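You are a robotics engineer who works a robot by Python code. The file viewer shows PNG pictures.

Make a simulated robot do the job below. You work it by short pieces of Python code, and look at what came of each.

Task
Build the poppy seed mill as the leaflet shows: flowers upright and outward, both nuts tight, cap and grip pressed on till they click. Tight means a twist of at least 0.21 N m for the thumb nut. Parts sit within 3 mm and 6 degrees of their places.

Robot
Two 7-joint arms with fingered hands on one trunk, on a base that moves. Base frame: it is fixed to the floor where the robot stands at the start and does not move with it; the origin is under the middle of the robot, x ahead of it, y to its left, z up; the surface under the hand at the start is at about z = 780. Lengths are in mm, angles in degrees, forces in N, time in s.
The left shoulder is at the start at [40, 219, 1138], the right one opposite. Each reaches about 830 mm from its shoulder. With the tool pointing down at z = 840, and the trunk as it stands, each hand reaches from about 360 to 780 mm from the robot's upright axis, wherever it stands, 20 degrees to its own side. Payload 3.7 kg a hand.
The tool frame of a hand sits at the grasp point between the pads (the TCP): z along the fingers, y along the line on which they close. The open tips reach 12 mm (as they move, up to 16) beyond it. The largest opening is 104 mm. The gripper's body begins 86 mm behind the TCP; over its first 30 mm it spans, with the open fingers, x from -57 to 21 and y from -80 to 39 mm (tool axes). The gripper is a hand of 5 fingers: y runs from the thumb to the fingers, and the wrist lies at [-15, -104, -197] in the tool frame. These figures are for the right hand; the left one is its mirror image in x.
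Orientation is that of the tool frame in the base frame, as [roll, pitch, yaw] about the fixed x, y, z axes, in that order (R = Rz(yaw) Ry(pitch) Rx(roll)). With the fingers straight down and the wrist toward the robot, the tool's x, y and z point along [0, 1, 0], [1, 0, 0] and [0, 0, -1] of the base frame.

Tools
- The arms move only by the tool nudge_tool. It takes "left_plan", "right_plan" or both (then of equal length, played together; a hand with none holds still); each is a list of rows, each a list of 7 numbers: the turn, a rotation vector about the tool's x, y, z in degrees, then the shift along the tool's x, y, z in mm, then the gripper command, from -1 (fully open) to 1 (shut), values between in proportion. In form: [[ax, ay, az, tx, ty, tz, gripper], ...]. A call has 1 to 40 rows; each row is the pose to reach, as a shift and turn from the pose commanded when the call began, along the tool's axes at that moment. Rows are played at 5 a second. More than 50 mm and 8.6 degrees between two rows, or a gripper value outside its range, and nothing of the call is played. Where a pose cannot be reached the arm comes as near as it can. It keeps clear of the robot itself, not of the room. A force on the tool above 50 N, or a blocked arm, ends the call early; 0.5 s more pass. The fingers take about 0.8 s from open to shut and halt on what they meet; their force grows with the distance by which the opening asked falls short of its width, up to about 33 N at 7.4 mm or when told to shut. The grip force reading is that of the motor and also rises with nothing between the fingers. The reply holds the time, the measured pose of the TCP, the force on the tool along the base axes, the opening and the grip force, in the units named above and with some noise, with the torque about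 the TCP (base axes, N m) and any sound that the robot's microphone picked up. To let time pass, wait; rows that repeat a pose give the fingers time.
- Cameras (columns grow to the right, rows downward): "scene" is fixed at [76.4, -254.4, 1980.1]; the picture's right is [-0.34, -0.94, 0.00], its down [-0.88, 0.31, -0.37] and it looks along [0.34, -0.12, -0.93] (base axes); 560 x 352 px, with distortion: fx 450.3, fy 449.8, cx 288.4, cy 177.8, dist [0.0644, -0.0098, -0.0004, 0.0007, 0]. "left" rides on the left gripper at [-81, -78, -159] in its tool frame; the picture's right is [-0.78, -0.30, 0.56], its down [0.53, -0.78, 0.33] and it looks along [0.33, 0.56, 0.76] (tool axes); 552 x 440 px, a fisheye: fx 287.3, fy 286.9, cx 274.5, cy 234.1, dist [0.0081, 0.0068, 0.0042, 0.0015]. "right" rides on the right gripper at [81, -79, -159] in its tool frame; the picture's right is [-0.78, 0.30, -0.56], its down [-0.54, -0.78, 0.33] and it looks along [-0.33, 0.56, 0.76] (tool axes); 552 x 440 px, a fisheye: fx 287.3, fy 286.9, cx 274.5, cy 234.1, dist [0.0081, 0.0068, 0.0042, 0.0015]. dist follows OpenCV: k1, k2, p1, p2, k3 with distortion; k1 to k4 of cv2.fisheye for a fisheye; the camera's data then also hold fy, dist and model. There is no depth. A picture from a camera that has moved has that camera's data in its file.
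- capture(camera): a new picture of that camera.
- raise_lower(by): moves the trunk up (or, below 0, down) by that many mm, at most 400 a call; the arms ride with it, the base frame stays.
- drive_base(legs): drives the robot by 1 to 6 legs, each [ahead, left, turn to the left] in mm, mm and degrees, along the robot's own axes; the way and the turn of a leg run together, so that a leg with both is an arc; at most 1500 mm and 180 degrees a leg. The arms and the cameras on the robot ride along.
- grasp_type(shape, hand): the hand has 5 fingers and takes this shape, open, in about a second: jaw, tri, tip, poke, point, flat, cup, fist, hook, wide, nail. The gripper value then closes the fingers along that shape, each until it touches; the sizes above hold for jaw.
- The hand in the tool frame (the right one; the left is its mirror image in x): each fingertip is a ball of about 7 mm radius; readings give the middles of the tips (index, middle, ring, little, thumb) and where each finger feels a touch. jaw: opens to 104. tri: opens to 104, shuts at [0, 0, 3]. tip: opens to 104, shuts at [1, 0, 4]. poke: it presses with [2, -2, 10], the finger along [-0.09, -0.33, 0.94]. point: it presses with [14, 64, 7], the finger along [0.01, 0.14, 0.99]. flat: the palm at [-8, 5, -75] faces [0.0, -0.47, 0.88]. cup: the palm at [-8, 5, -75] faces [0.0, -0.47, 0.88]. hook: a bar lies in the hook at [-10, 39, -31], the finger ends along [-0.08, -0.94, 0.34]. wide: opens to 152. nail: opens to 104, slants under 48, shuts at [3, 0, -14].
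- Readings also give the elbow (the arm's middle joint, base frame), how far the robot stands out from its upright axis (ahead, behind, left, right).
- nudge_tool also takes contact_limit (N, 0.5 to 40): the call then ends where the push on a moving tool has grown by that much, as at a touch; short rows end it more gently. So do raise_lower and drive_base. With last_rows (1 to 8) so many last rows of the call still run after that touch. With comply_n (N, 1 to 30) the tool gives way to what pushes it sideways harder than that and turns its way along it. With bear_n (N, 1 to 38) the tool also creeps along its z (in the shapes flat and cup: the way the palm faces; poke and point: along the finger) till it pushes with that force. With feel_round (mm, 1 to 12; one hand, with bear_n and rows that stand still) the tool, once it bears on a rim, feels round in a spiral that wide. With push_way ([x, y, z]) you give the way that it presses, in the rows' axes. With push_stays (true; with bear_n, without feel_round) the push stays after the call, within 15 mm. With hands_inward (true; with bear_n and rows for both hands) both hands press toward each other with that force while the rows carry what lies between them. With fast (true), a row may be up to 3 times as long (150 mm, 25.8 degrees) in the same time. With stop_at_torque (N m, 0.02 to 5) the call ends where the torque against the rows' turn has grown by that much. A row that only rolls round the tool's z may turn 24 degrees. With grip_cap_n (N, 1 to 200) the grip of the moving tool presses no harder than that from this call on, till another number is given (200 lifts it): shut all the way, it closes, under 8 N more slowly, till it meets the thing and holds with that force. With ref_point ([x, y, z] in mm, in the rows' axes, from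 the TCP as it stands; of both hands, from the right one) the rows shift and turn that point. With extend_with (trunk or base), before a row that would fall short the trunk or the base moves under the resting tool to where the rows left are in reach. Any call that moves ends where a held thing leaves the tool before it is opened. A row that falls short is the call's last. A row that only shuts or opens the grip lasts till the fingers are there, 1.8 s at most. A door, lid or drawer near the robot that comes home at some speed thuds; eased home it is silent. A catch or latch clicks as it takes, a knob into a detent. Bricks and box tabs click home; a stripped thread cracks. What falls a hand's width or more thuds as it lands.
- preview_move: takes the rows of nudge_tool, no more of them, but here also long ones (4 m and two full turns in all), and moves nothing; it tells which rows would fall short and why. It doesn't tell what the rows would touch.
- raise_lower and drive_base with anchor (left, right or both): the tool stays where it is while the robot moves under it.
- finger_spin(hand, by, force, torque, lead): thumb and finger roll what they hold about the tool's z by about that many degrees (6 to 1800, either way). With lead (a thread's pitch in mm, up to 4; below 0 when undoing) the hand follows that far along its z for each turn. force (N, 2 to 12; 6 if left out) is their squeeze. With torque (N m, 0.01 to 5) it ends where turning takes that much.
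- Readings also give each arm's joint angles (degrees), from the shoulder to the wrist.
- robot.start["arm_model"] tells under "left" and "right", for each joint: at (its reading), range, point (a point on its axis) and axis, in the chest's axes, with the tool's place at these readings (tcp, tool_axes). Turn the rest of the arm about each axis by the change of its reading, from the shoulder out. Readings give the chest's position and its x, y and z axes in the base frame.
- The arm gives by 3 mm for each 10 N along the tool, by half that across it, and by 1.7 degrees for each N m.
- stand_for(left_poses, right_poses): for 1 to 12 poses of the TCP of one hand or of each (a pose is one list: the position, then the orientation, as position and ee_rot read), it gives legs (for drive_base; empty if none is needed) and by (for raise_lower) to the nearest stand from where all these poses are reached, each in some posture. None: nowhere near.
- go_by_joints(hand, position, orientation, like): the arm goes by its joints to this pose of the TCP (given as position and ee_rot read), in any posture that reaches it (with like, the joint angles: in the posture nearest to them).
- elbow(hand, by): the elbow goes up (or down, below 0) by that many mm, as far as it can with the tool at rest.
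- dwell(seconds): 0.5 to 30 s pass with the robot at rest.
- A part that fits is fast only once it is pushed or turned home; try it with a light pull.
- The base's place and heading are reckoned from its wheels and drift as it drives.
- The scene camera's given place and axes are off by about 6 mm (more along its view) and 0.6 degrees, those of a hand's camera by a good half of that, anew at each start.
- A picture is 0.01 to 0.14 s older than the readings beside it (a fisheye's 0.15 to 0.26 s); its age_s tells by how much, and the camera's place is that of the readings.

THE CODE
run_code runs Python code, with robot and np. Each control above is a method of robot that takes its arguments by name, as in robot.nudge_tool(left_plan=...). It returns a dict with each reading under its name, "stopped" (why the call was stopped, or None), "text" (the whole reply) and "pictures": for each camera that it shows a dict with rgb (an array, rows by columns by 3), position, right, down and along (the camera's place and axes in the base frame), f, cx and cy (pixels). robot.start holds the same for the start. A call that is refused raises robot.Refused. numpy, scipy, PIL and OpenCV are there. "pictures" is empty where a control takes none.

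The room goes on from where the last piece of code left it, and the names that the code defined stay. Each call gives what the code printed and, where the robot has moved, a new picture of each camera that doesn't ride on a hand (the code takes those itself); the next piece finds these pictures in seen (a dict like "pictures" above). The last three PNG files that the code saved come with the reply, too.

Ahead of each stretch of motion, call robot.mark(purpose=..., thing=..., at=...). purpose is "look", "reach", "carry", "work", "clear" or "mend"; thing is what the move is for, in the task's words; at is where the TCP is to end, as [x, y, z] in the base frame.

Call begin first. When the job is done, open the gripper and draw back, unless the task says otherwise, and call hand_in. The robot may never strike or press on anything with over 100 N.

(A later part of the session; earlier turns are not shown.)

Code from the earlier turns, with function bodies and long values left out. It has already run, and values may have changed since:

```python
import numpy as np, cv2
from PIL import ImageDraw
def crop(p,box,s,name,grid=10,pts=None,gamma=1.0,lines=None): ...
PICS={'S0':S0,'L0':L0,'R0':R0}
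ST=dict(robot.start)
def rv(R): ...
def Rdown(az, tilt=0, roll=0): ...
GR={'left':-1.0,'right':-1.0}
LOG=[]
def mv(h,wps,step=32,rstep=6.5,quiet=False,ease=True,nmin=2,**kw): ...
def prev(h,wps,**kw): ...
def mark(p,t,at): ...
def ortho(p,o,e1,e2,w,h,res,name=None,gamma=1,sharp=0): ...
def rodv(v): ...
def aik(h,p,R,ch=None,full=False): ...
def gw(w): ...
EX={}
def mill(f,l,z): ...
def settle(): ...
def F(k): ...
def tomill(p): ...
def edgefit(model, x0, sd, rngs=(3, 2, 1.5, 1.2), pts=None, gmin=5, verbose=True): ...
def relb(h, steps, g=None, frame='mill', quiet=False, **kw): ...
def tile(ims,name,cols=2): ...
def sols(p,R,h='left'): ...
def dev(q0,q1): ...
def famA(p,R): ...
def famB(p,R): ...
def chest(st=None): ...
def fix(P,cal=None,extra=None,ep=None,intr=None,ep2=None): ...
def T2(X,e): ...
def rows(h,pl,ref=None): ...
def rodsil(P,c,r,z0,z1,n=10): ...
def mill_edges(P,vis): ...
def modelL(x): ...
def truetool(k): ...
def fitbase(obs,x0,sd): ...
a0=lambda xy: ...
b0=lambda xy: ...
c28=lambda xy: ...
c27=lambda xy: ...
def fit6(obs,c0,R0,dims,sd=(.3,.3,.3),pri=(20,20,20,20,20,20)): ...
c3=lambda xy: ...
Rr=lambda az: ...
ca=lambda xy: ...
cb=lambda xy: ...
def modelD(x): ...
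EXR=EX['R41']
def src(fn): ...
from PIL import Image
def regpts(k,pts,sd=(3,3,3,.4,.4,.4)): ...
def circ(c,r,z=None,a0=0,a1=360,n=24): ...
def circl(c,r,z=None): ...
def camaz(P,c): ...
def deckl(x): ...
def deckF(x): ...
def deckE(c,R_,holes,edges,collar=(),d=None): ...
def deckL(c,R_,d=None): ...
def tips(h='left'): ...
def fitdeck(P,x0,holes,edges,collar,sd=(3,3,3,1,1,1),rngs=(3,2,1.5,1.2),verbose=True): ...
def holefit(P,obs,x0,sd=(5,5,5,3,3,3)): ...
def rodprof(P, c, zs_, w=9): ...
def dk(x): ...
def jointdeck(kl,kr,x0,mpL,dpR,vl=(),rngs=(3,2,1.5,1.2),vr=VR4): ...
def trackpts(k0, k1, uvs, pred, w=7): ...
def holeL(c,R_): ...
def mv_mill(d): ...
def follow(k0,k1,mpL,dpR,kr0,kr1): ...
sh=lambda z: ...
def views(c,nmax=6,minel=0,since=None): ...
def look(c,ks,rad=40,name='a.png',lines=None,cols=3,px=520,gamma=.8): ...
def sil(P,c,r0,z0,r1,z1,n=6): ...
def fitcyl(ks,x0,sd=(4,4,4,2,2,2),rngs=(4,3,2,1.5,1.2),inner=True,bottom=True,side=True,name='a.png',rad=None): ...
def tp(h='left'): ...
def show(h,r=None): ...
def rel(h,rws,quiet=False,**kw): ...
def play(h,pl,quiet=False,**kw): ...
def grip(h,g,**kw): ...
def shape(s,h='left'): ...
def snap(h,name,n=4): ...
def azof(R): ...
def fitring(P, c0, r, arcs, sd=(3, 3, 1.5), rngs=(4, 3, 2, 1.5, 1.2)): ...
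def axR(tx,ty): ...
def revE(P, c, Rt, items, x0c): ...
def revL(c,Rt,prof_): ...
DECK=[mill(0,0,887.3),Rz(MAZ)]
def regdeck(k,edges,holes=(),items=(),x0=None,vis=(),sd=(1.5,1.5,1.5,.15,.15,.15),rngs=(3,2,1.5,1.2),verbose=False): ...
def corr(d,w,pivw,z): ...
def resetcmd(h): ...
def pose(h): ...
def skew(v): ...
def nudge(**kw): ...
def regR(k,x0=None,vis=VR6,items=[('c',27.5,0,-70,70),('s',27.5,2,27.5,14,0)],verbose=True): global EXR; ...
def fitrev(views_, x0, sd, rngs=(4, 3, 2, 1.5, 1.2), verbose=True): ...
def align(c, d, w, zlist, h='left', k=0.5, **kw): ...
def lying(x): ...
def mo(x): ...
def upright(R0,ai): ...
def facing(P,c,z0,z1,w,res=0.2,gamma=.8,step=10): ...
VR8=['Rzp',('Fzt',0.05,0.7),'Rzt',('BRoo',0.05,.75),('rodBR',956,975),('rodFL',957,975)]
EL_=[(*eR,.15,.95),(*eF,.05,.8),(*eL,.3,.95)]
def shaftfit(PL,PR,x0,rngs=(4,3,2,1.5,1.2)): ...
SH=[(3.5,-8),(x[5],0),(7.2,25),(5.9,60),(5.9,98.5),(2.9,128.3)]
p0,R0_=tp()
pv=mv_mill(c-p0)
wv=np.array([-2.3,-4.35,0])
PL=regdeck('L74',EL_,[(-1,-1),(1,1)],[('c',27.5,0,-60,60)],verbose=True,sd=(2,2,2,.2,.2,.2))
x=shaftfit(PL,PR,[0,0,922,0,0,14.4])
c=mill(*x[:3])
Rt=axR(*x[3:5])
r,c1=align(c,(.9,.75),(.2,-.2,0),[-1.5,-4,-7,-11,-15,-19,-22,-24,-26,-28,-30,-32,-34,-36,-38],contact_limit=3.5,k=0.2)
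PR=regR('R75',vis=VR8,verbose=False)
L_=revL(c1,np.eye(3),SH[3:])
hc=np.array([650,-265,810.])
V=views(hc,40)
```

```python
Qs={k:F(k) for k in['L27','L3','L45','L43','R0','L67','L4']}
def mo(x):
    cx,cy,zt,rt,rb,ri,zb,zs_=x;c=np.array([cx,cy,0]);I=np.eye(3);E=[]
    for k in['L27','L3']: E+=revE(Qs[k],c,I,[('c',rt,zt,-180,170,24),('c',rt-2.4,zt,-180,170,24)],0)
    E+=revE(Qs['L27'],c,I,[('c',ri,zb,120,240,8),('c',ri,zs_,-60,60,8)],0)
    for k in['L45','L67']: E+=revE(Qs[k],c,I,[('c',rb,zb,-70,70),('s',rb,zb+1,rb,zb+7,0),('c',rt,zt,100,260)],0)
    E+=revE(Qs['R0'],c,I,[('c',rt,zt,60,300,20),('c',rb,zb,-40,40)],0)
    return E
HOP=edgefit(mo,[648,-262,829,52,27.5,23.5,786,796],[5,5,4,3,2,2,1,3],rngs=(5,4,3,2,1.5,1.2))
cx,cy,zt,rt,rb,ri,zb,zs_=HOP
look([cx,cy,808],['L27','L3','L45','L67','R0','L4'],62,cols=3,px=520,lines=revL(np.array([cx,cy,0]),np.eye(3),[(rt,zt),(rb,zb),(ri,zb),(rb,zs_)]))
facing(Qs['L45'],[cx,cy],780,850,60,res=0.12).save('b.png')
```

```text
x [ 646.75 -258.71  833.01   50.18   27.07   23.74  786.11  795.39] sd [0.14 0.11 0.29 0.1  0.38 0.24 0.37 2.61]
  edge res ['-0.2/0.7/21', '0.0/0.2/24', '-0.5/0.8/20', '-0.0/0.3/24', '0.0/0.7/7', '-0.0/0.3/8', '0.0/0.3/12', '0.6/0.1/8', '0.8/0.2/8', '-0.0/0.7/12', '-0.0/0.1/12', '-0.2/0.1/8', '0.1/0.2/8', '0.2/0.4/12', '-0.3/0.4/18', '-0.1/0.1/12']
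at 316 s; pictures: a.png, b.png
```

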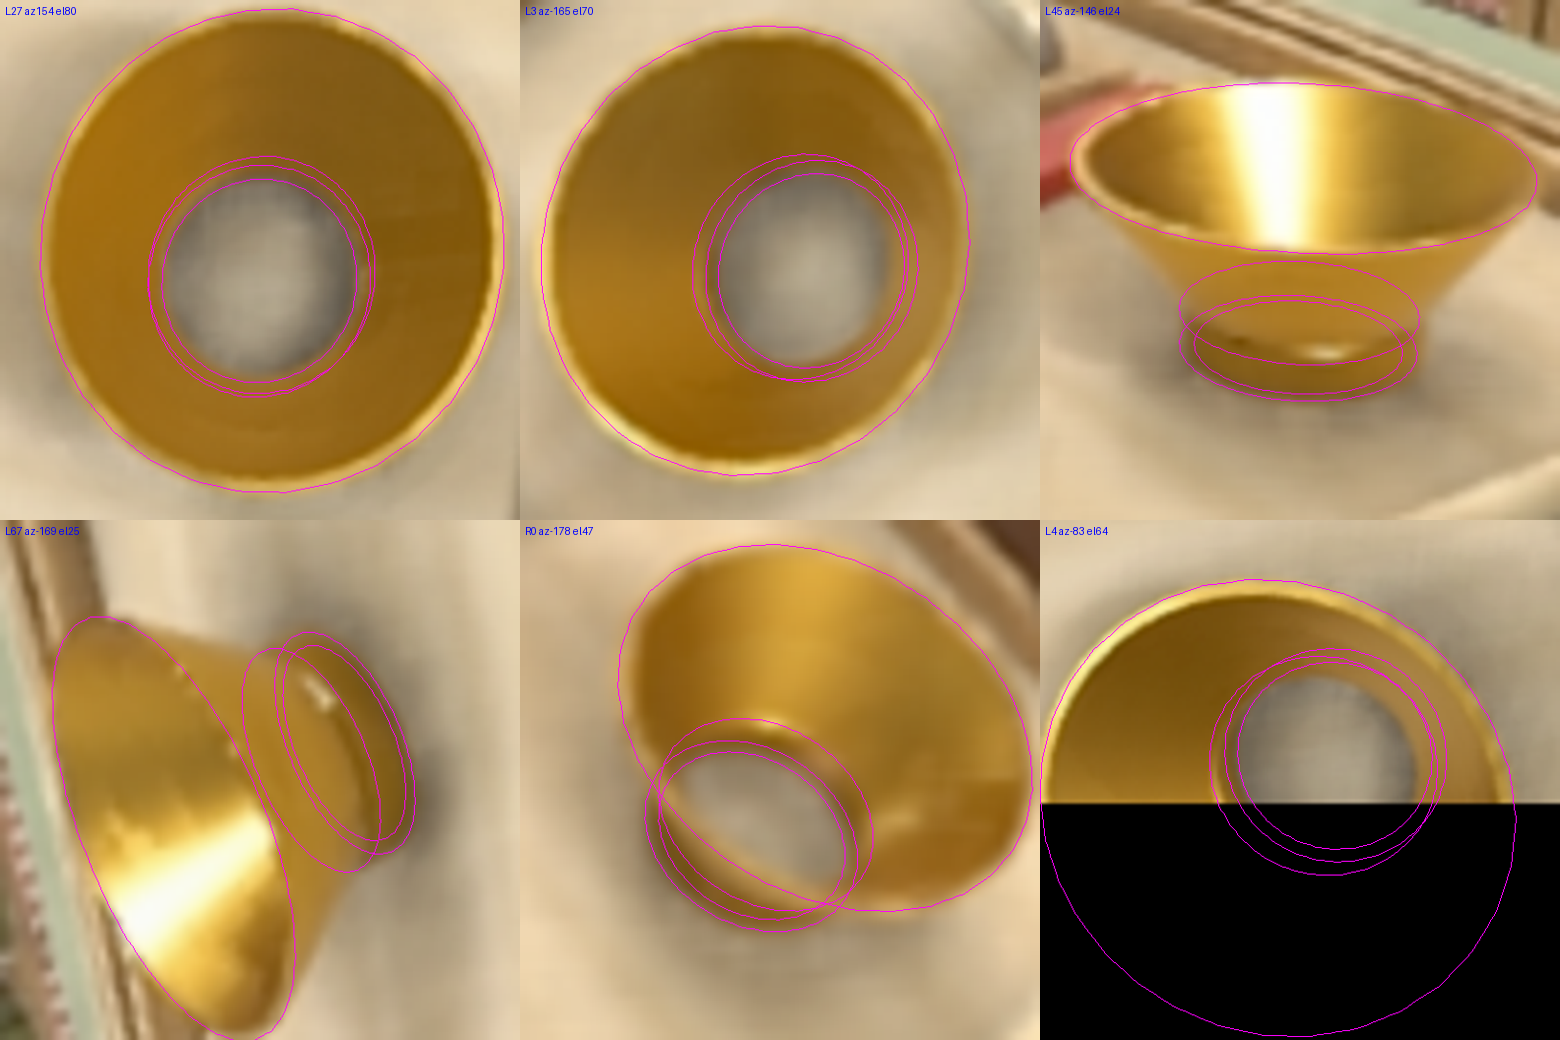

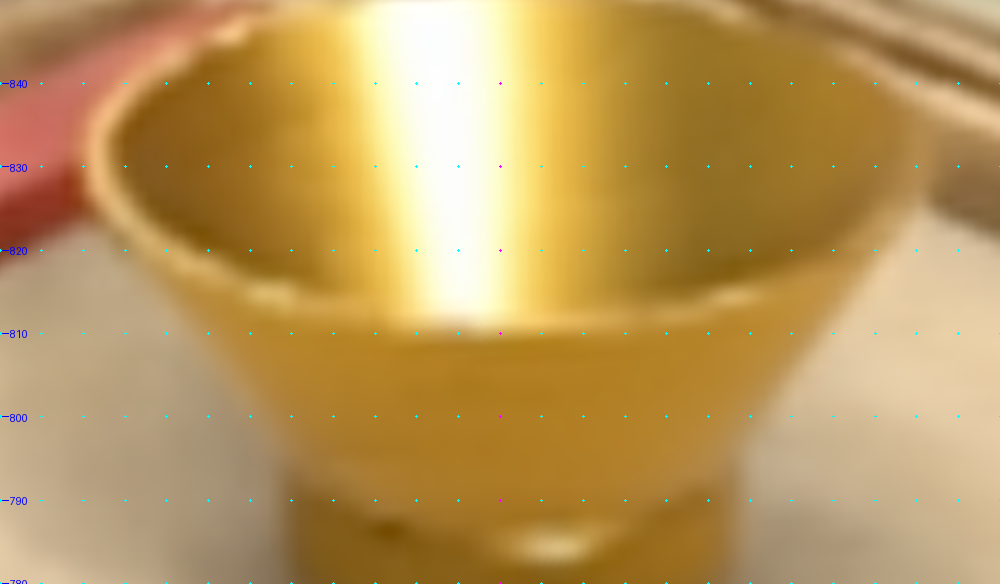

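```python
p,R=pose('left');Rg=Rdown(-5);hc=np.array([HOP[0],HOP[1],833.])
tg=hc-Rg[:,0]*5+[0,0,-2.5];th=tg+[0,0,32]
w=[(p+[0,0,30],R,None),(p+[8,6,62],Rdown(-68),None),(np.array([510,-400,1030]),Rdown(-42),gw(70)),(np.array([625,-280,925]),Rdown(-12),-1),(th,Rg,-1)]
prev('left',w);print([famA(a[0],a[1]) for a in w[2:]])
mark('clear','shaft',w[1][0])
grip('left',gw(36))
mark('reach','hopper',tg)
mv('left',w,step=34)
shape('wide');tips();show('left')
snap('left','L76',6);snap('right','R76',6);P=F('L76')
HL=lambda c,Rt=np.eye(3):revL(c,Rt,[(50.2,46.9),(47.8,46.9),(27.1,0),(23.7,0),(23.7,9.5)])
crop(P,(0,0,552,440),2,'a.png',grid=0,gamma=0.8,lines=HL(hc-[0,0,46.9]))
PR=regR('R76',vis=VR8,verbose=False)
crop(PR,(60,50,140,200),6,'b.png',grid=0,gamma=0.7,lines=revL(mill(0,0,887.8),np.eye(3),SH[2:]))
```

```text
18 every row is in reach
left fingertips at the last pose, as now bent (base frame): [[649.0, -271.0, 858.0], [657.0, -255.0, 858.0], [644.0, -238.0, 927.0], [644.0, -226.0, 932.0], [638.0, -262.0, 860.0]]
[(42, [106.0, 36.0, -105.0, 96.0, -113.0, 72.0, -104.0]), (36, [93.0, 52.0, -105.0, 98.0, -128.0, 77.0, -85.0]), (33, [89.0, 50.0, -111.0, 92.0, -131.0, 72.0, -76.0])]
t 317.3 stop  | left [ 405.9 -473.7  980.7] mill [-4.3 -0.6] F [0.01, 0.07, 0.24] T [0.04, 0.03, -0.02] w 37.5 gf 0.1
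t 321.8 stop  | left [ 647.  -264.2  863. ] mill [ 58.3 312.6] F [-0.8, 0.1, -1.0] T [-0.01, -0.02, 0.01] w 103.6 gf 0.1
[[-5.7, 82.0, -13.4], [11.5, 82.0, -12.3], [29.7, 74.6, -12.4], [46.4, 68.6, -27.8], [-0.4, -83.4, -13.8]] None
t 322.7 stop  | left [ 647.  -264.3  863.1] mill [ 58.4 312.6] F [-0.3, -0.3, 0.0] T [0.04, -0.06, 0.03] w 151.6 gf 0.1
at 323 s; pictures: scene, a.png, b.png
```

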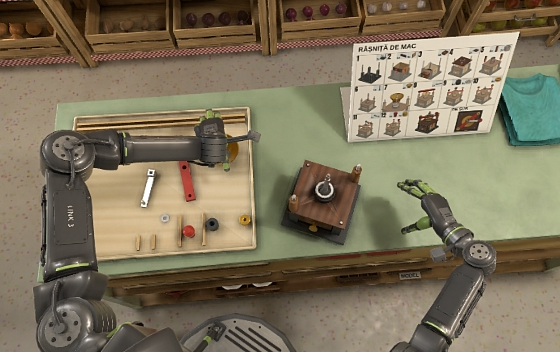

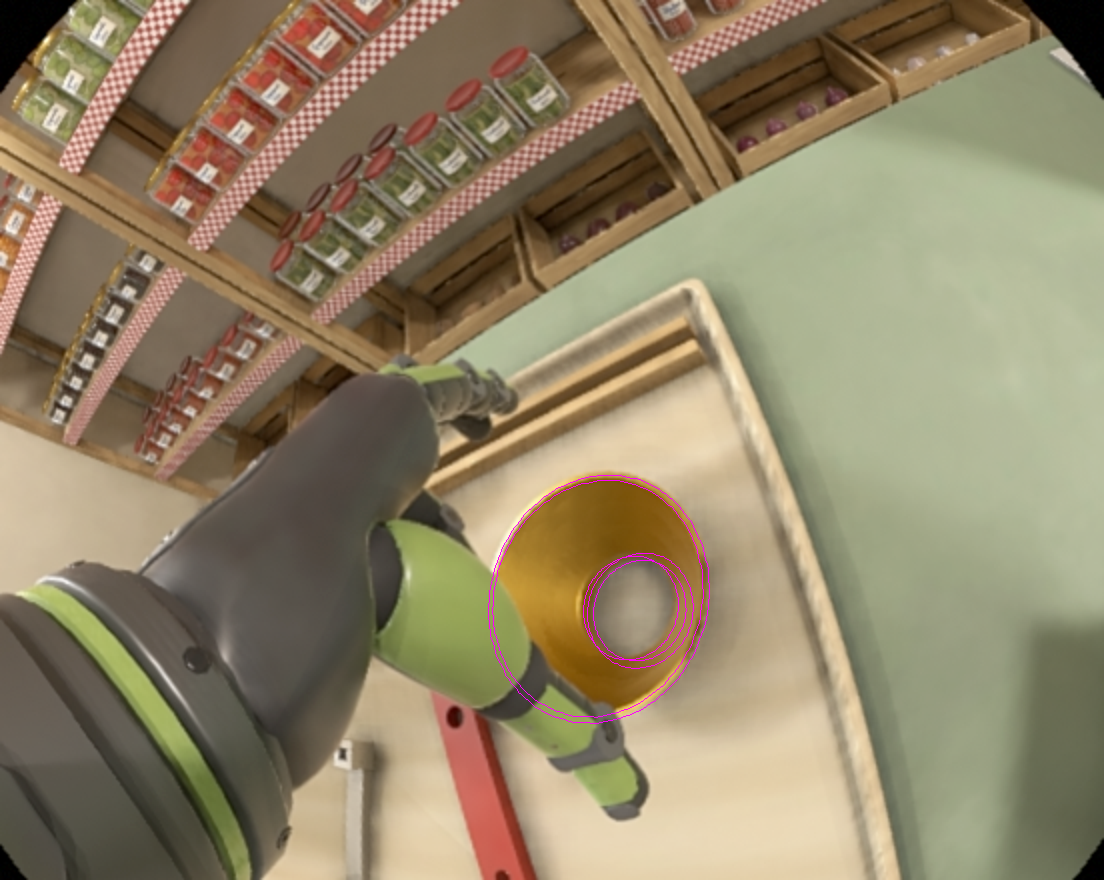

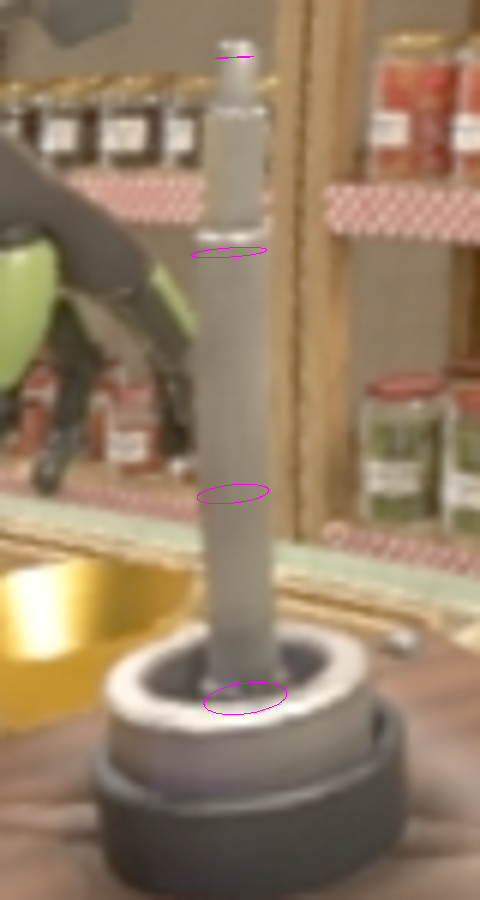

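```python
c=fitring(P,hc,None,[(50.2,0,-30,170),(47.8,0,-30,200)],sd=(3,3,.7));print(c)
gww=lambda w:float(np.clip(1-w/76.,-1,1))
tg=np.r_[c[:2],833]-Rg[:,0]*5+[0,0,-2.5]
mv('left',[(tg+[0,0,14],Rg,gww(130)),(tg,Rg,gww(120))],step=12);tips()
```

```text
x [ 648.02 -258.69  833.28] sd [0.3  0.14 0.52]
  edge res ['0.2/0.3/14', '-0.1/0.2/13']
[ 648.02 -258.69  833.28]
t 324.0 stop  | left [ 648.3 -264.3  830.2] mill [ 59.5 313.4] F [-0.1, 0.1, 0.1] T [0.01, 0.01, 0.03] w 127.8 gf 0.0
[[-5.4, 68.7, -3.0], [10.9, 71.2, -3.7], [27.0, 68.1, -4.7], [43.0, 61.9, -22.4], [0.5, -67.6, -3.5]] None
at 324 s; pictures: scene
```

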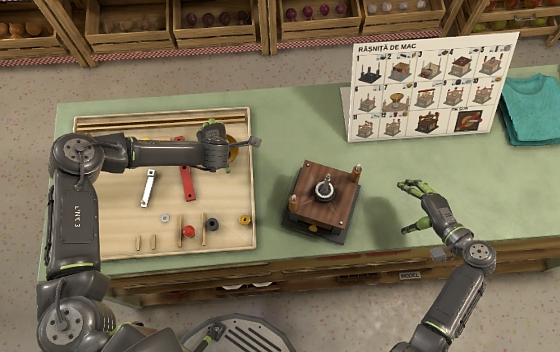

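```python
grip('left',1,grip_cap_n=16);tips()
mark('carry','hopper',mill(0,0,1075))
relb('left',[[0,0,z] for z in(3,9,18,30)],frame='base');tips()
settle();show('left');snap('left','L77',6);snap('right','R77',6);P=F('L77');p,R=PICS['L77']['tool']
c0=p+R@[5,0,44.1]
def hopfit(P,c0,sd=(3,3,3,4,4),rngs=(5,4,3,2,1.5,1.2),extra=[]):
    return fitrev([(P,lambda x:[('c',50.2,46.9,-30,170,16),('c',47.8,46.9,-30,200,16),('c',23.7,0,130,230,8),('c',23.7,9.5,-60,60,8)])]+extra,[*tomill(c0),0,0],sd,rngs=rngs)
x=hopfit(P,c0);c=mill(*x[:3]);Rt=axR(*x[3:5]);print(R.T@(c-p),R.T@Rt[:,2])
crop(P,(170,160,420,420),4,'a.png',grid=0,gamma=0.8,lines=HL(c,Rt))
crop(fix(PICS['R77'],extra=EXR),(20,90,110,180),9,'b.png',grid=0,gamma=0.8,lines=HL(c,Rt)[:3])
```

```text
t 325.6 stop  | left [ 648.6 -264.2  830.8] mill [ 59.6 313.7] F [-0.05, -0.11, 0.26] T [0.03, -0.02, -0.02] w 97.6 gf 5.6
    left_touch : [[-5.1, 43.4, -4.2], [10.0, 42.9, -1.3], None, None, [0.5, -54.4, -2.8]]
[[-6.3, 54.1, 3.9], [11.4, 48.4, 3.9], [27.0, 46.7, 0.5], [41.8, 31.0, -11.9], [-0.5, -61.9, 1.0]] [[-5.1, 43.4, -4.2], [10.0, 42.9, -1.3], None, None, [0.5, -54.4, -2.8]]
t 326.9 stop stopped in row 4 (left hand): the held thing left the tool; the comman | left [ 648.7 -264.3  846.2] mill [ 59.8 313.6] F [-0.3, 0.3, 0.1] T [-0.02, 0.0, -0.02] w 80.0 gf 13.9
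[[-5.0, 36.7, 5.4], [10.7, 35.1, 2.9], [27.3, 39.2, 0.6], [42.8, 43.6, -13.0], [0.5, -28.1, 6.1]] None
t 328.5 stop  | left [ 648.6 -264.3  846.1] mill [ 59.7 313.5] F [0.07, 0.18, 0.08] T [0.0, -0.02, 0.02] w 31.2 gf 0.0
x [ 59.7  316.91 803.01   0.09  -6.61] sd [0.51 0.94 1.22 0.48 0.5 ]
  edge res ['0.2/0.7/6', '-0.2/0.3/4', '-0.3/0.6/5', '0.2/0.9/3']
[ 2.82  2.15 43.16] [ 0.06 -0.1  -0.99]
at 329 s; pictures: scene, a.png, b.png
```

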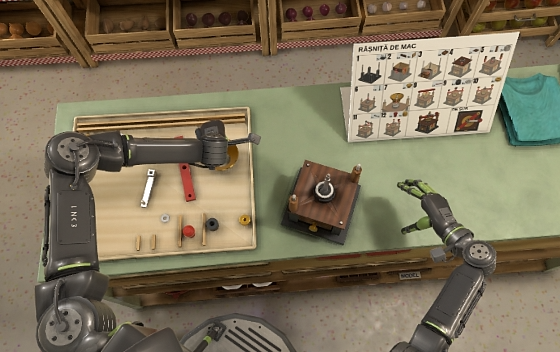

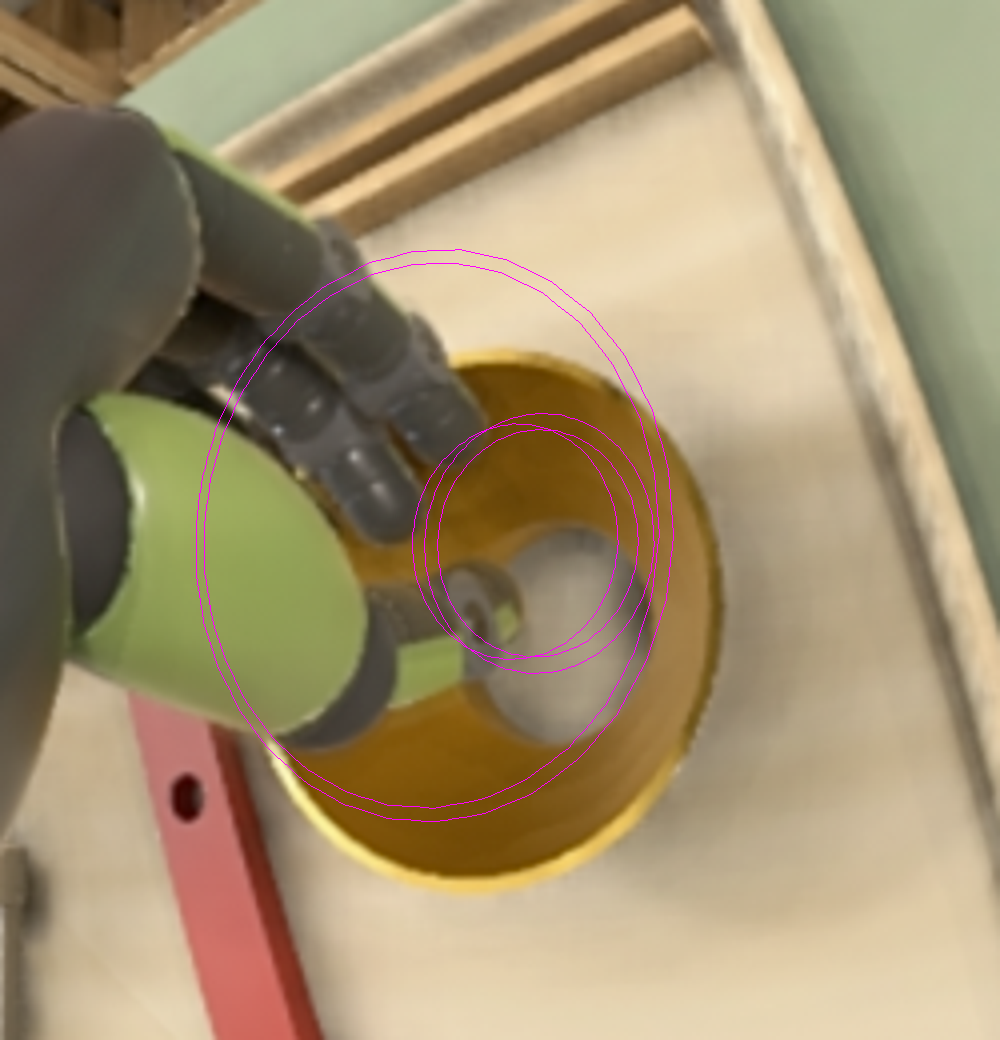

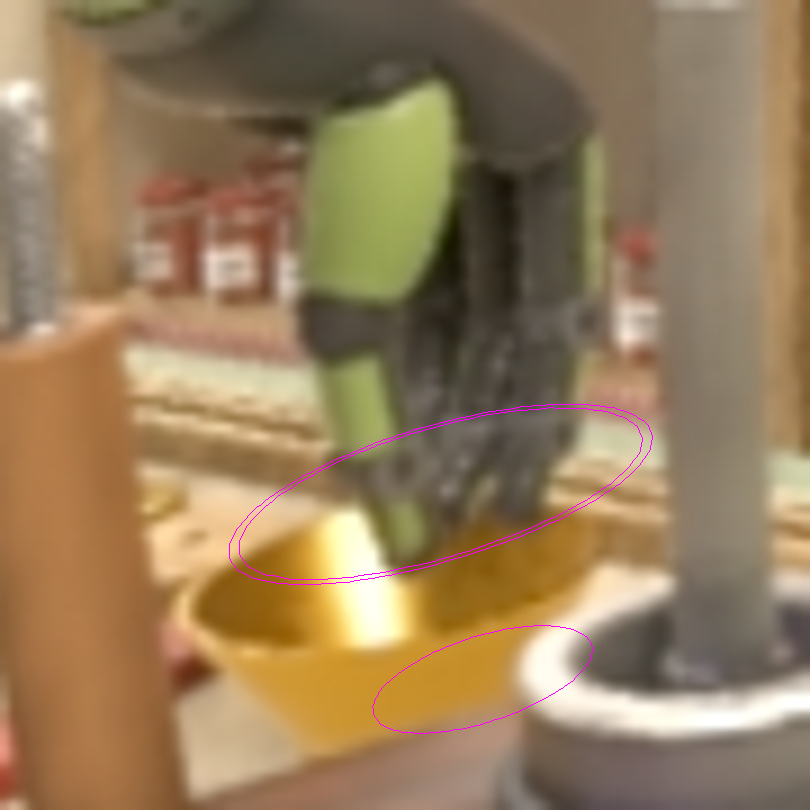

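```python
def toolplane(P,p,R,x,y0=-100,y1=100,z0=-130,z1=25,res=0.25,gamma=.7):
    I=Image.fromarray(ortho(P,p+R@[x,y0,z0],R[:,1],R[:,2],y1-y0,z1-z0,res,gamma=gamma));d=ImageDraw.Draw(I)
    for y in range(y0,y1,10):
        for z in range(z0,z1,10): X,Y=(y-y0)/res,(z-z0)/res;d.ellipse([X-1,Y-1,X+1,Y+1],fill=(255,0,255) if y==0 or z==0 else (0,255,255))
        d.text(((y-y0)/res,0),str(y),fill=(0,0,255))
    for z in range(z0,z1,10): d.text((0,(z-z0)/res),str(z),fill=(0,0,255))
    v=R.T@(P['position']-p);d.text((30,15),'cam '+str(v.round()),fill=(255,0,0))
    return I
pr,Rr=tp('right')
ims=[toolplane(F(k),pr,Rr,3) for k in['L62','L50']]
p,R=PICS['R63']['tool'];pl,Rl=PICS['L63']['tool'];ims.append(toolplane(fix(PICS['R63'],extra=EX['R62']),pl,Rl,-4))
pl,Rl=PICS['L55']['tool'];ims.append(toolplane(fix(PICS['R55'],extra=EX['R54']),pl,Rl,-4))
tile(ims,'a.png',2)
P=F('L77');c=fitring(P,np.array([636,-258,833.]),None,[(50.2,0,-100,100),(47.8,0,-100,110)],sd=(6,6,.5),rngs=(7,5,4,3,2,1.5));print(c)
crop(P,(170,160,420,420),3,'b.png',grid=0,gamma=0.8,lines=HL(c-[0,0,46.9]))
print([ (l['t'],l.get('left_gripper_force'),l.get('left_grip_width')) for l in LOG[-5:]]);print(LOG[-2]['text'][:900])
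```

```text
x [ 634.4  -253.84  833.12] sd [0.13 0.14 0.37]
  edge res ['0.1/0.3/14', '0.1/0.4/13']
[ 634.4  -253.84  833.12]
[(322.7, 0.1, 151.6), (324.0, 0.0, 127.8), (325.6, 5.6, 97.6), (326.9, 13.9, 80.0), (328.5, 0.0, 31.2)]
t: 326.9
left_position: [648.1, -263.1, 844.4]
left_ee_rot: [-179.8, 0.0, 85.1]
left_wrist_force: [-0.3, 0.3, 0.1]
left_wrist_torque: [-0.02, 0.0, -0.02]
left_grip_width: 80.0
left_gripper_force: 13.9
left_shape: wide
left_fingertips: [[-5.0, 36.7, 5.4], [10.7, 35.1, 2.9], [27.3, 39.2, 0.6], [42.8, 43.6, -13.0], [0.5, -28.1, 6.1]]
left_joint angles: [90.9, 48.6, -117.8, 91.2, -130.1, 68.3, -73.1]
left_elbow: [544.1, 23.6, 1179.1]
right_position: [306.6, -651.7, 887.9]
right_ee_rot: [154.0, -28.3, 87.0]
right_wrist_force: [0.0, -0.8, -0.3]
right_wrist_torque: [-0.01, -0.02, 0.04]
right_grip_width: 103.8
right_gripper_force: 0.1
right_shape: jaw
right_fingertips: [[5.9, 57.9, 2.6], [-11.4, 59.3, 4.1], [-28.0, 59.2, -0.1], [-42.8, 57.3, -19.2], [-0.5, -59.3, 2.0]]
right_joint angles: [55.0, 18.8, -20.7, 35.4, 93.2, -68.1, -51.4]
right_elbow: [-34.6, -471.4, 1024.4]
left joints allow a turn
at 329 s; pictures: a.png, b.png
```

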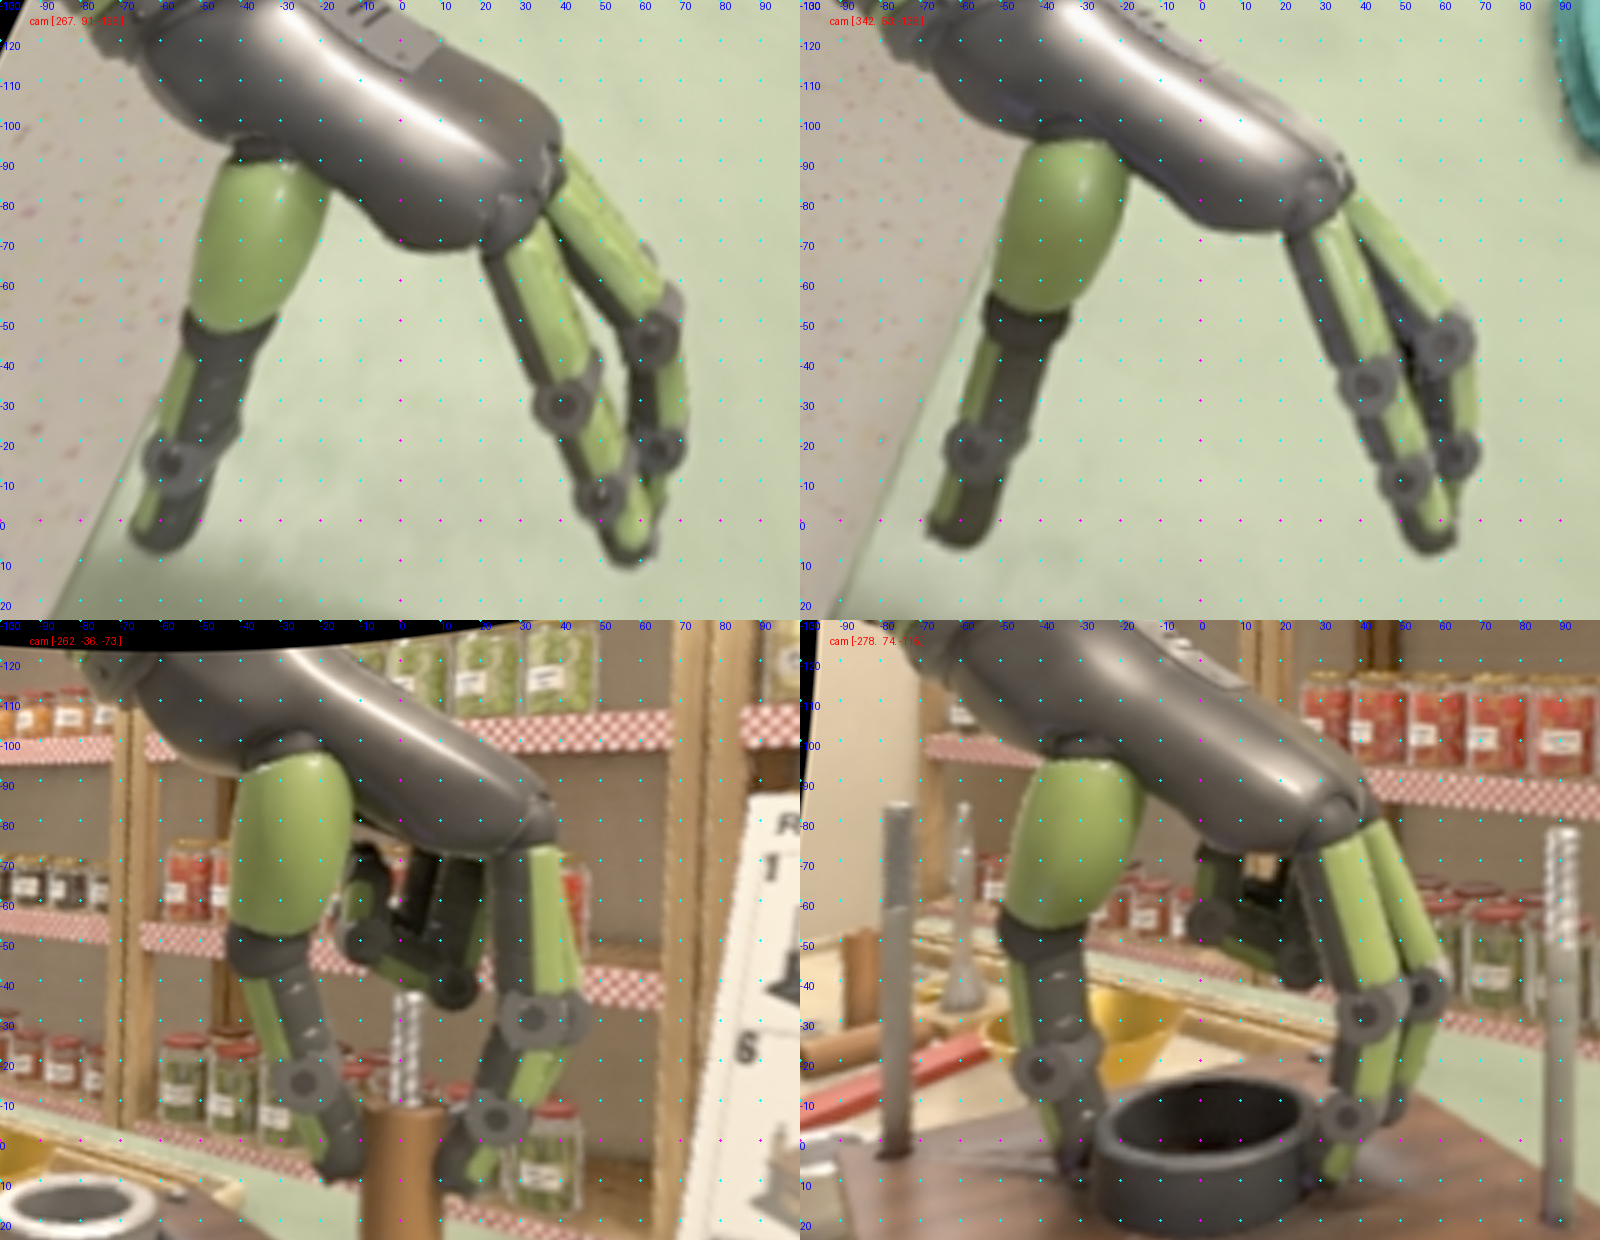

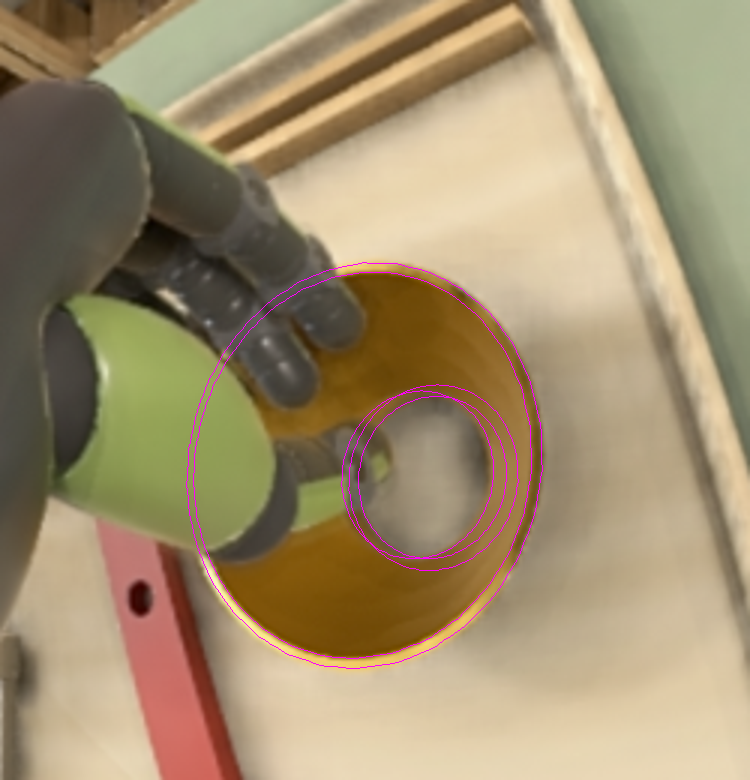

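```python
hc=np.array([634.4,-253.8,833.])
dirv=lambda a:np.array([np.cos(np.radians(a)),np.sin(np.radians(a)),0])
def fa(p,R):
    o=aik('left',p,R,full=True)
    if o[1] is None: return None
    mg,Q,el=o;m_=(Q[:,5]>0)&(Q[:,2]<0)
    if not m_.any(): return None
    i=np.where(m_,mg,-999).argmax();return (round(mg[i]),Q[i].round().astype(int).tolist()) if mg[i]>3 else None
for tilt,s in((45,-1),(-45,1)):
    print('tilt',tilt)
    for az in range(-180,180,20):
        R=Rdown(az,tilt);a=[fa(hc+s*42*dirv(az)+[0,0,-10],R),fa(mill(0,0,941)+s*42*dirv(az),R),fa(mill(0,0,1065)+s*42*dirv(az),R)]
        if any(a): print(az,a)
print(ST['left_joint angles'])
```

```text
tilt 45
-140 [None, (47, [67, 30, -77, 49, -20, 68, 80]), (53, [86, 36, -92, 61, -7, 62, 87])]
-120 [None, (62, [63, 45, -81, 82, -12, 30, 79]), (53, [75, 49, -78, 91, -28, 29, 106])]
-100 [(56, [25, 59, -46, 58, -8, 57, 62]), (42, [64, 50, -89, 102, 117, 10, -47]), (26, [106, 50, -121, 111, 132, 16, -36])]
-80 [(60, [9, 67, -42, 84, 32, 29, 30]), (15, [92, 37, -129, 114, 149, 56, -53]), None]
-60 [(44, [18, 71, -63, 100, 106, 37, -38]), (16, [23, 19, -49, 115, 148, 58, -124]), (3, [24, -2, -29, 124, 161, 69, -161])]
-40 [(36, [-6, 47, -27, 108, 128, 43, -83]), (30, [31, 9, -61, 105, 134, 85, -112]), (22, [38, 0, -51, 114, 139, 93, -133])]
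-20 [(38, [1, 31, -29, 106, 126, 65, -94]), (15, [34, -7, -60, 86, 122, 100, -107]), (10, [118, -13, -128, 95, -123, 105, -44])]
0 [(24, [16, 23, -41, 94, 125, 91, -91]), None, None]
20 [(13, [25, 7, -34, 73, 117, 102, -89]), None, None]
40 [(11, [40, -12, -5, 39, 94, 103, -78]), None, None]
tilt -45
-180 [(42, [78, 45, -99, 88, -107, 73, 99]), (19, [86, -4, -89, 56, -101, 92, 112]), (18, [104, -5, -96, 52, -83, 96, 109])]
-160 [(41, [80, 39, -102, 78, -102, 74, 115]), (9, [87, -14, -91, 34, -98, 91, 120]), (7, [101, -16, -92, 27, -88, 101, 115])]
-140 [(40, [81, 32, -104, 65, -96, 75, 128]), None, None]
-120 [(35, [78, 27, -96, 49, -96, 80, 137]), None, None]
-100 [(27, [73, 19, -76, 29, -110, 86, 142]), None, None]
0 [(11, [73, 27, -71, 13, -100, 84, -144]), (29, [91, 6, -104, 33, -70, 85, -103]), (21, [106, 1, -123, 26, -47, 94, -107])]
20 [(40, [78, 44, -100, 42, -75, 74, -112]), (37, [94, 17, -106, 55, -70, 78, -73]), (30, [111, 14, -117, 51, -54, 85, -76])]
40 [(45, [77, 53, -97, 59, -79, 70, -85]), (41, [95, 24, -104, 70, -76, 74, -44]), (33, [113, 21, -114, 67, -59, 80, -48])]
60 [(49, [74, 60, -93, 73, -86, 66, -57]), (42, [94, 27, -101, 81, -83, 73, -15]), (37, [113, 25, -110, 78, -65, 78, -19])]
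80 [(50, [70, 64, -89, 84, -93, 65, -28]), (43, [95, 26, -102, 88, -87, 72, 13]), (37, [115, 24, -110, 85, -68, 76, 8])]
100 [(51, [72, 65, -94, 93, -99, 63, 2]), (42, [95, 23, -103, 90, -90, 73, 40]), (38, [115, 21, -109, 88, -70, 76, 35])]
120 [(47, [69, 63, -90, 97, -106, 66, 30]), (40, [98, 17, -106, 88, -89, 73, 64]), (37, [115, 16, -108, 85, -72, 78, 58])]
140 [(46, [72, 58, -93, 98, -109, 69, 56]), (34, [94, 11, -102, 81, -92, 79, 84]), (32, [114, 9, -107, 79, -72, 81, 78])]
160 [(46, [78, 52, -101, 95, -108, 69, 81]), (27, [89, 4, -94, 71, -98, 87, 99]), (25, [110, 2, -103, 68, -75, 88, 95])]
[91.0, 48.7, -117.8, 91.3, -130.1, 68.4, -73.1]
at 329 s; pictures: none, as the robot has not moved
```

```python
AZ=38;Rg=Rdown(AZ,-44);u=dirv(AZ)*np.sin(np.radians(34))+np.array([0,0,np.cos(np.radians(34))])
cp=hc+49*dirv(AZ)-14*u;tg=cp-3.5*Rg[:,2];th=tg+48*u+[0,0,8];print(cp,th)
p,R=pose('left')
w=[(p+[8,12,22],Rdown(3,-6),None),(th,Rg,None)]
prev('left',w)
mark('mend','hopper: pinch its wall instead',tg)
GR['left']=gww(31)
mv('left',w,step=25,rstep=7)
shape('tri');tips();snap('left','L78',6);P=F('L78')
crop(P,(0,0,552,440),2,'a.png',grid=0,gamma=0.8,lines=HL(hc-[0,0,46.9]))
```

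```text
[ 666.84 -228.45  821.39] [ 689.91 -210.43  871.7 ]
12 every row is in reach
left fingertips at the last pose, as now bent (base frame): [[696.0, -212.0, 862.0], [683.0, -201.0, 866.0], [675.0, -186.0, 868.0], [677.0, -165.0, 871.0], [680.0, -217.0, 879.0]]
t 332.0 stop  | left [ 691.8 -209.3  870.3] mill [ 60.2 383.5] F [0.4, -0.6, -0.4] T [-0.02, 0.0, 0.0] w 27.6 gf 0.1
[[-9.6, 57.2, 2.7], [9.5, 58.4, 3.5], [24.7, -8.4, -51.9], [36.6, -9.3, -57.4], [0.7, -58.1, 2.5]] None
at 335 s; pictures: scene, a.png
```

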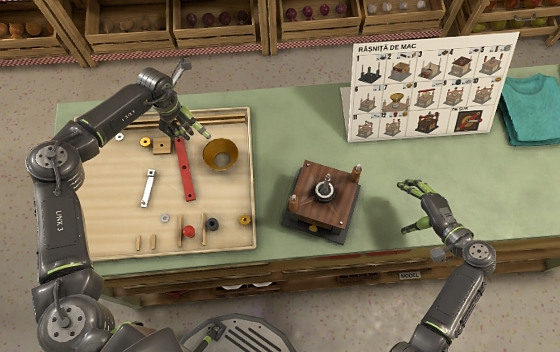

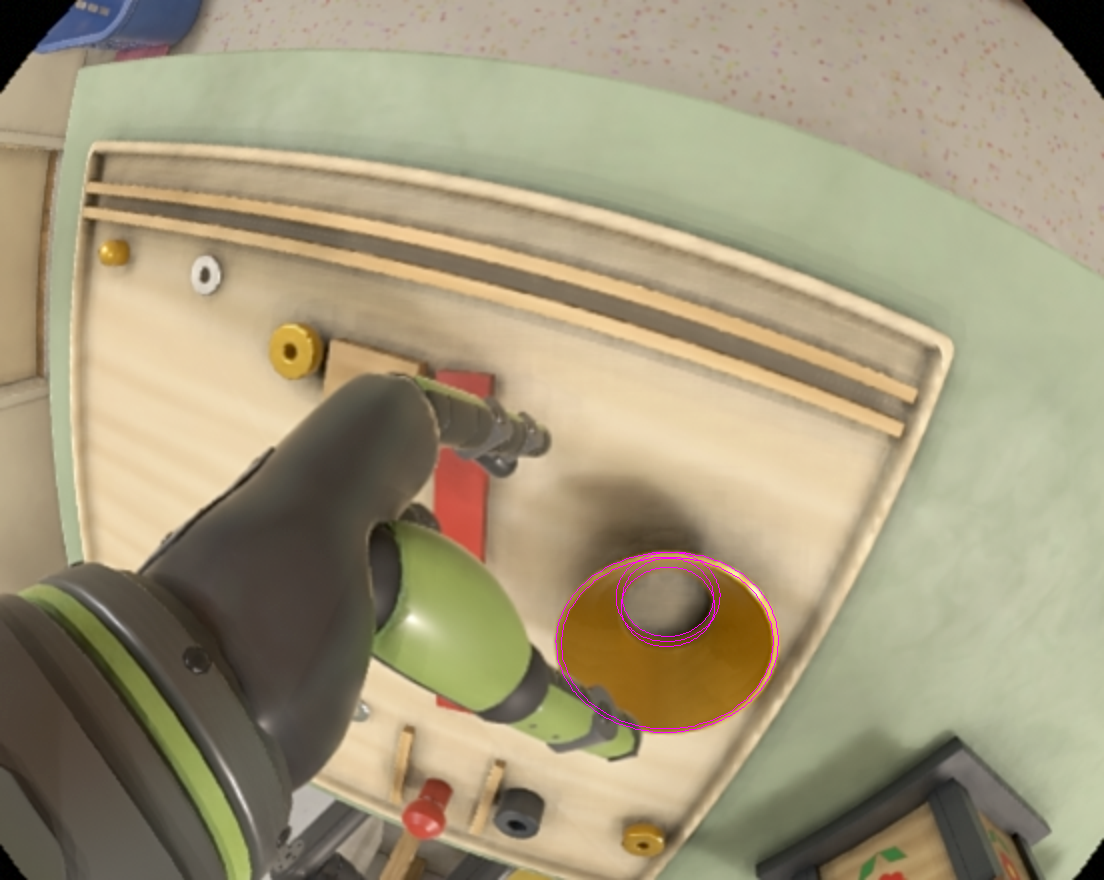

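```python
c=fitring(P,hc,None,[(50.2,0,-180,170),(47.8,0,-180,170)],sd=(3,3,.7));print(c)
hc=np.r_[c[:2],833.];cp=hc+49*dirv(AZ)-14*u;tg=cp-3.5*Rg[:,2]
mv('left',[(tg+40*u+[0,0,4],Rg,gw(40)),(tg+22*u,Rg,gw(24)),(tg,Rg,gw(22))],step=11);tips()
rel('left',[[0,0,0,0,0,0,1]]*2,grip_cap_n=25);tips()
snap('left','L79',6);snap('right','R79',6);P=F('L79')
crop(P,(200,180,440,420),4,'a.png',grid=0,gamma=0.8,lines=HL(hc-[0,0,46.9]))
```

```text
x [ 633.87 -253.69  833.29] sd [0.32 0.16 0.44]
  edge res ['0.3/0.3/14', '-0.3/0.3/11']
[ 633.87 -253.69  833.29]
t 339.1 stop  | left [ 668.8 -226.8  824.5] mill [ 52.7 355.6] F [-0.4, 0.0, 0.6] T [-0.04, 0.01, 0.0] w 24.6 gf 0.1
[[-8.0, 17.9, 3.2], [9.1, 16.6, 2.8], [25.3, -7.4, -56.6], [36.3, -7.8, -63.3], [-0.2, -14.9, 2.1]] None
t 340.7 stop  | left [ 668.9 -227.   823.6] mill [ 52.9 355.5] F [0.16, 0.1, 0.0] T [0.03, -0.03, 0.0] w 0.0 gf 25.2
    left_touch : [[-3.0, 2.3, 3.0], [5.3, 0.9, 3.8], None, None, [1.1, -2.2, 2.3]]
[[-2.8, 4.8, 3.9], [8.1, 3.9, 2.9], [24.8, -7.3, -59.7], [36.4, -7.2, -66.9], [0.4, -6.9, 1.2]] [[-3.0, 2.3, 3.0], [5.3, 0.9, 3.8], None, None, [1.1, -2.2, 2.3]]
at 341 s; pictures: scene, a.png
```

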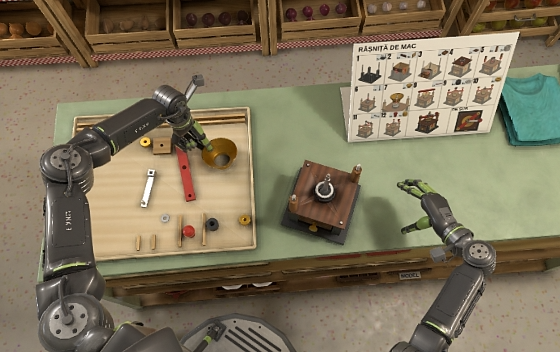

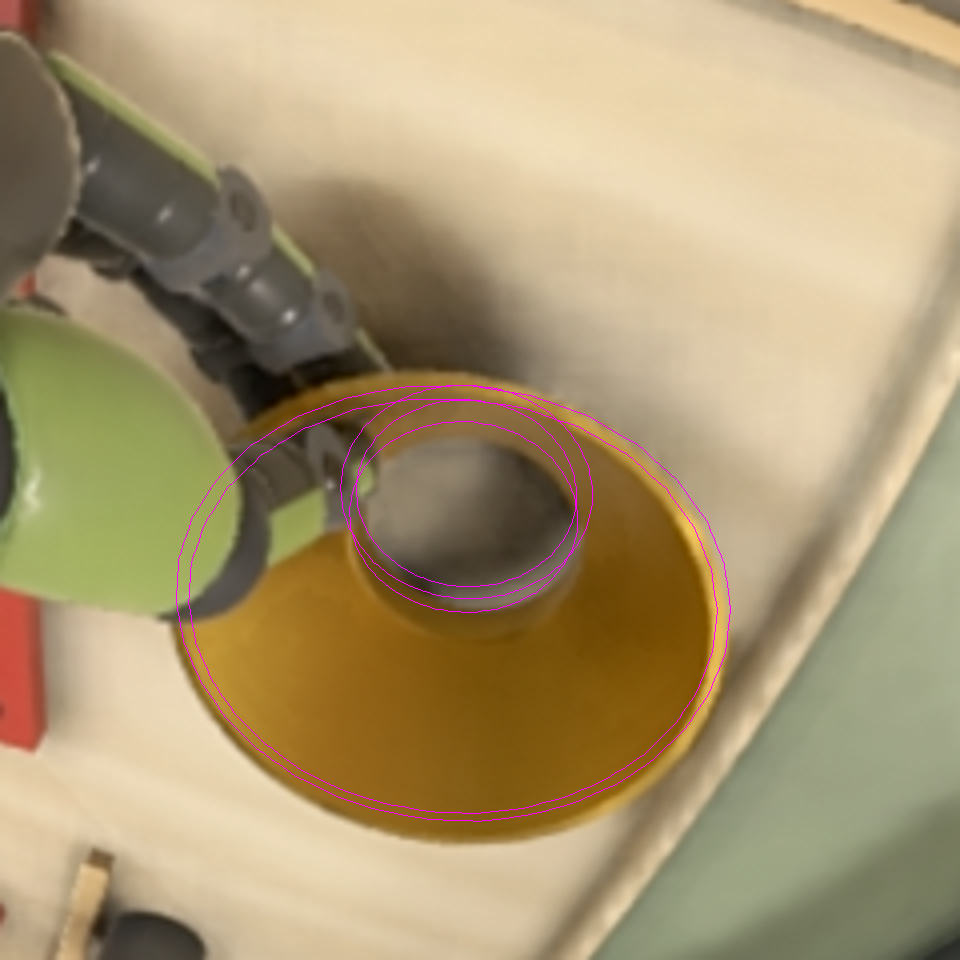

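```python
mark('carry','hopper',mill(30,30,1065))
relb('left',[[0,0,z] for z in(3,9,18,30)],frame='base');tips()
settle();show('left');snap('left','L80',6);snap('right','R80',6);P=F('L80');p,R=PICS['L80']['tool']
HI=lambda x:[('c',50.2,46.9,-180,40,18),('c',47.8,46.9,-180,40,18),('c',50.2,46.9,130,180,5),('c',23.7,0,130,230,8),('c',23.7,9.5,-60,30,8)]
best=None
for th_ in(2,6,10,14):
    Rt0=rodv(th_*np.cross([0,0,1],dirv(AZ)));c0=(cp+[0,0,30])+Rt0@(hc-[0,0,46.9]-cp);w_=mv_mill(rv(Rt0))
    x=fitrev([(P,HI)],[*tomill(c0),w_[0],w_[1]],(3,3,3,4,4),rngs=(5,4,3,2,1.5,1.2))
    if th_==10: xb=x
x=xb;c=mill(*x[:3]);Rt=axR(*x[3:5]);print(R.T@(c-p),R.T@Rt[:,2])
crop(P,(200,180,440,420),4,'a.png',grid=0,gamma=0.8,lines=HL(c,Rt))
crop(fix(PICS['R80'],extra=EXR),(20,90,110,180),9,'b.png',grid=0,gamma=0.8,lines=HL(c,Rt)[:3])
```

```text
t 342.0 stop  | left [ 668.8 -226.1  853.8] mill [ 52.3 356.2] F [0.7, -0.7, -1.3] T [0.03, 0.0, 0.04] w 0.0 gf 24.9
    left_touch : [[-5.1, 0.4, 3.3], [6.3, 0.0, 3.5], None, None, [1.2, -1.9, 1.7]]
[[-5.5, 4.5, 4.2], [8.1, 3.9, 2.9], [24.6, -4.1, -63.9], [36.7, -5.0, -71.1], [-0.6, -6.2, 2.0]] [[-5.1, 0.4, 3.3], [6.3, 0.0, 3.5], None, None, [1.2, -1.9, 1.7]]
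t 342.5 stop  | left [ 668.9 -226.2  853.8] mill [ 52.4 356.1] F [0.06, 0.41, -0.71] T [0.01, 0.01, 0.01] w 0.0 gf 24.8
    left_touch : [[-4.8, 1.1, 4.3], [6.8, 0.5, 4.9], None, None, [0.6, -1.6, 1.1]]
x [ 37.08 309.78 821.02  -5.39   5.66] sd [0.3  0.31 0.39 0.27 0.32]
  edge res ['0.1/0.4/17', '-0.1/0.5/15', '0.1/0.2/5', '-0.1/0.2/8', '-0.1/0.2/8']
x [ 38.3  310.44 822.3   -7.23   5.79] sd [0.33 0.34 0.41 0.26 0.25]
  edge res ['0.2/0.3/18', '-0.1/0.1/18', '-0.0/0.1/5', '-0.1/0.1/8', '-1.0/0.3/7']
x [ 38.31 310.4  822.31  -7.27   5.78] sd [0.33 0.34 0.4  0.26 0.25]
  edge res ['0.2/0.3/18', '-0.1/0.1/18', '-0.0/0.0/5', '-0.1/0.1/8', '-1.0/0.3/7']
x [ 37.72 309.73 821.7   -8.4    5.06] sd [0.37 0.43 0.45 0.37 0.37]
  edge res ['0.5/0.6/13', '-0.0/0.6/16', '-0.1/0.1/5', '-0.3/0.4/8', '-0.5/0.2/8']
[  2.35 -12.01  55.96] [-0.06 -0.59 -0.81]
at 343 s; pictures: scene, a.png, b.png
```

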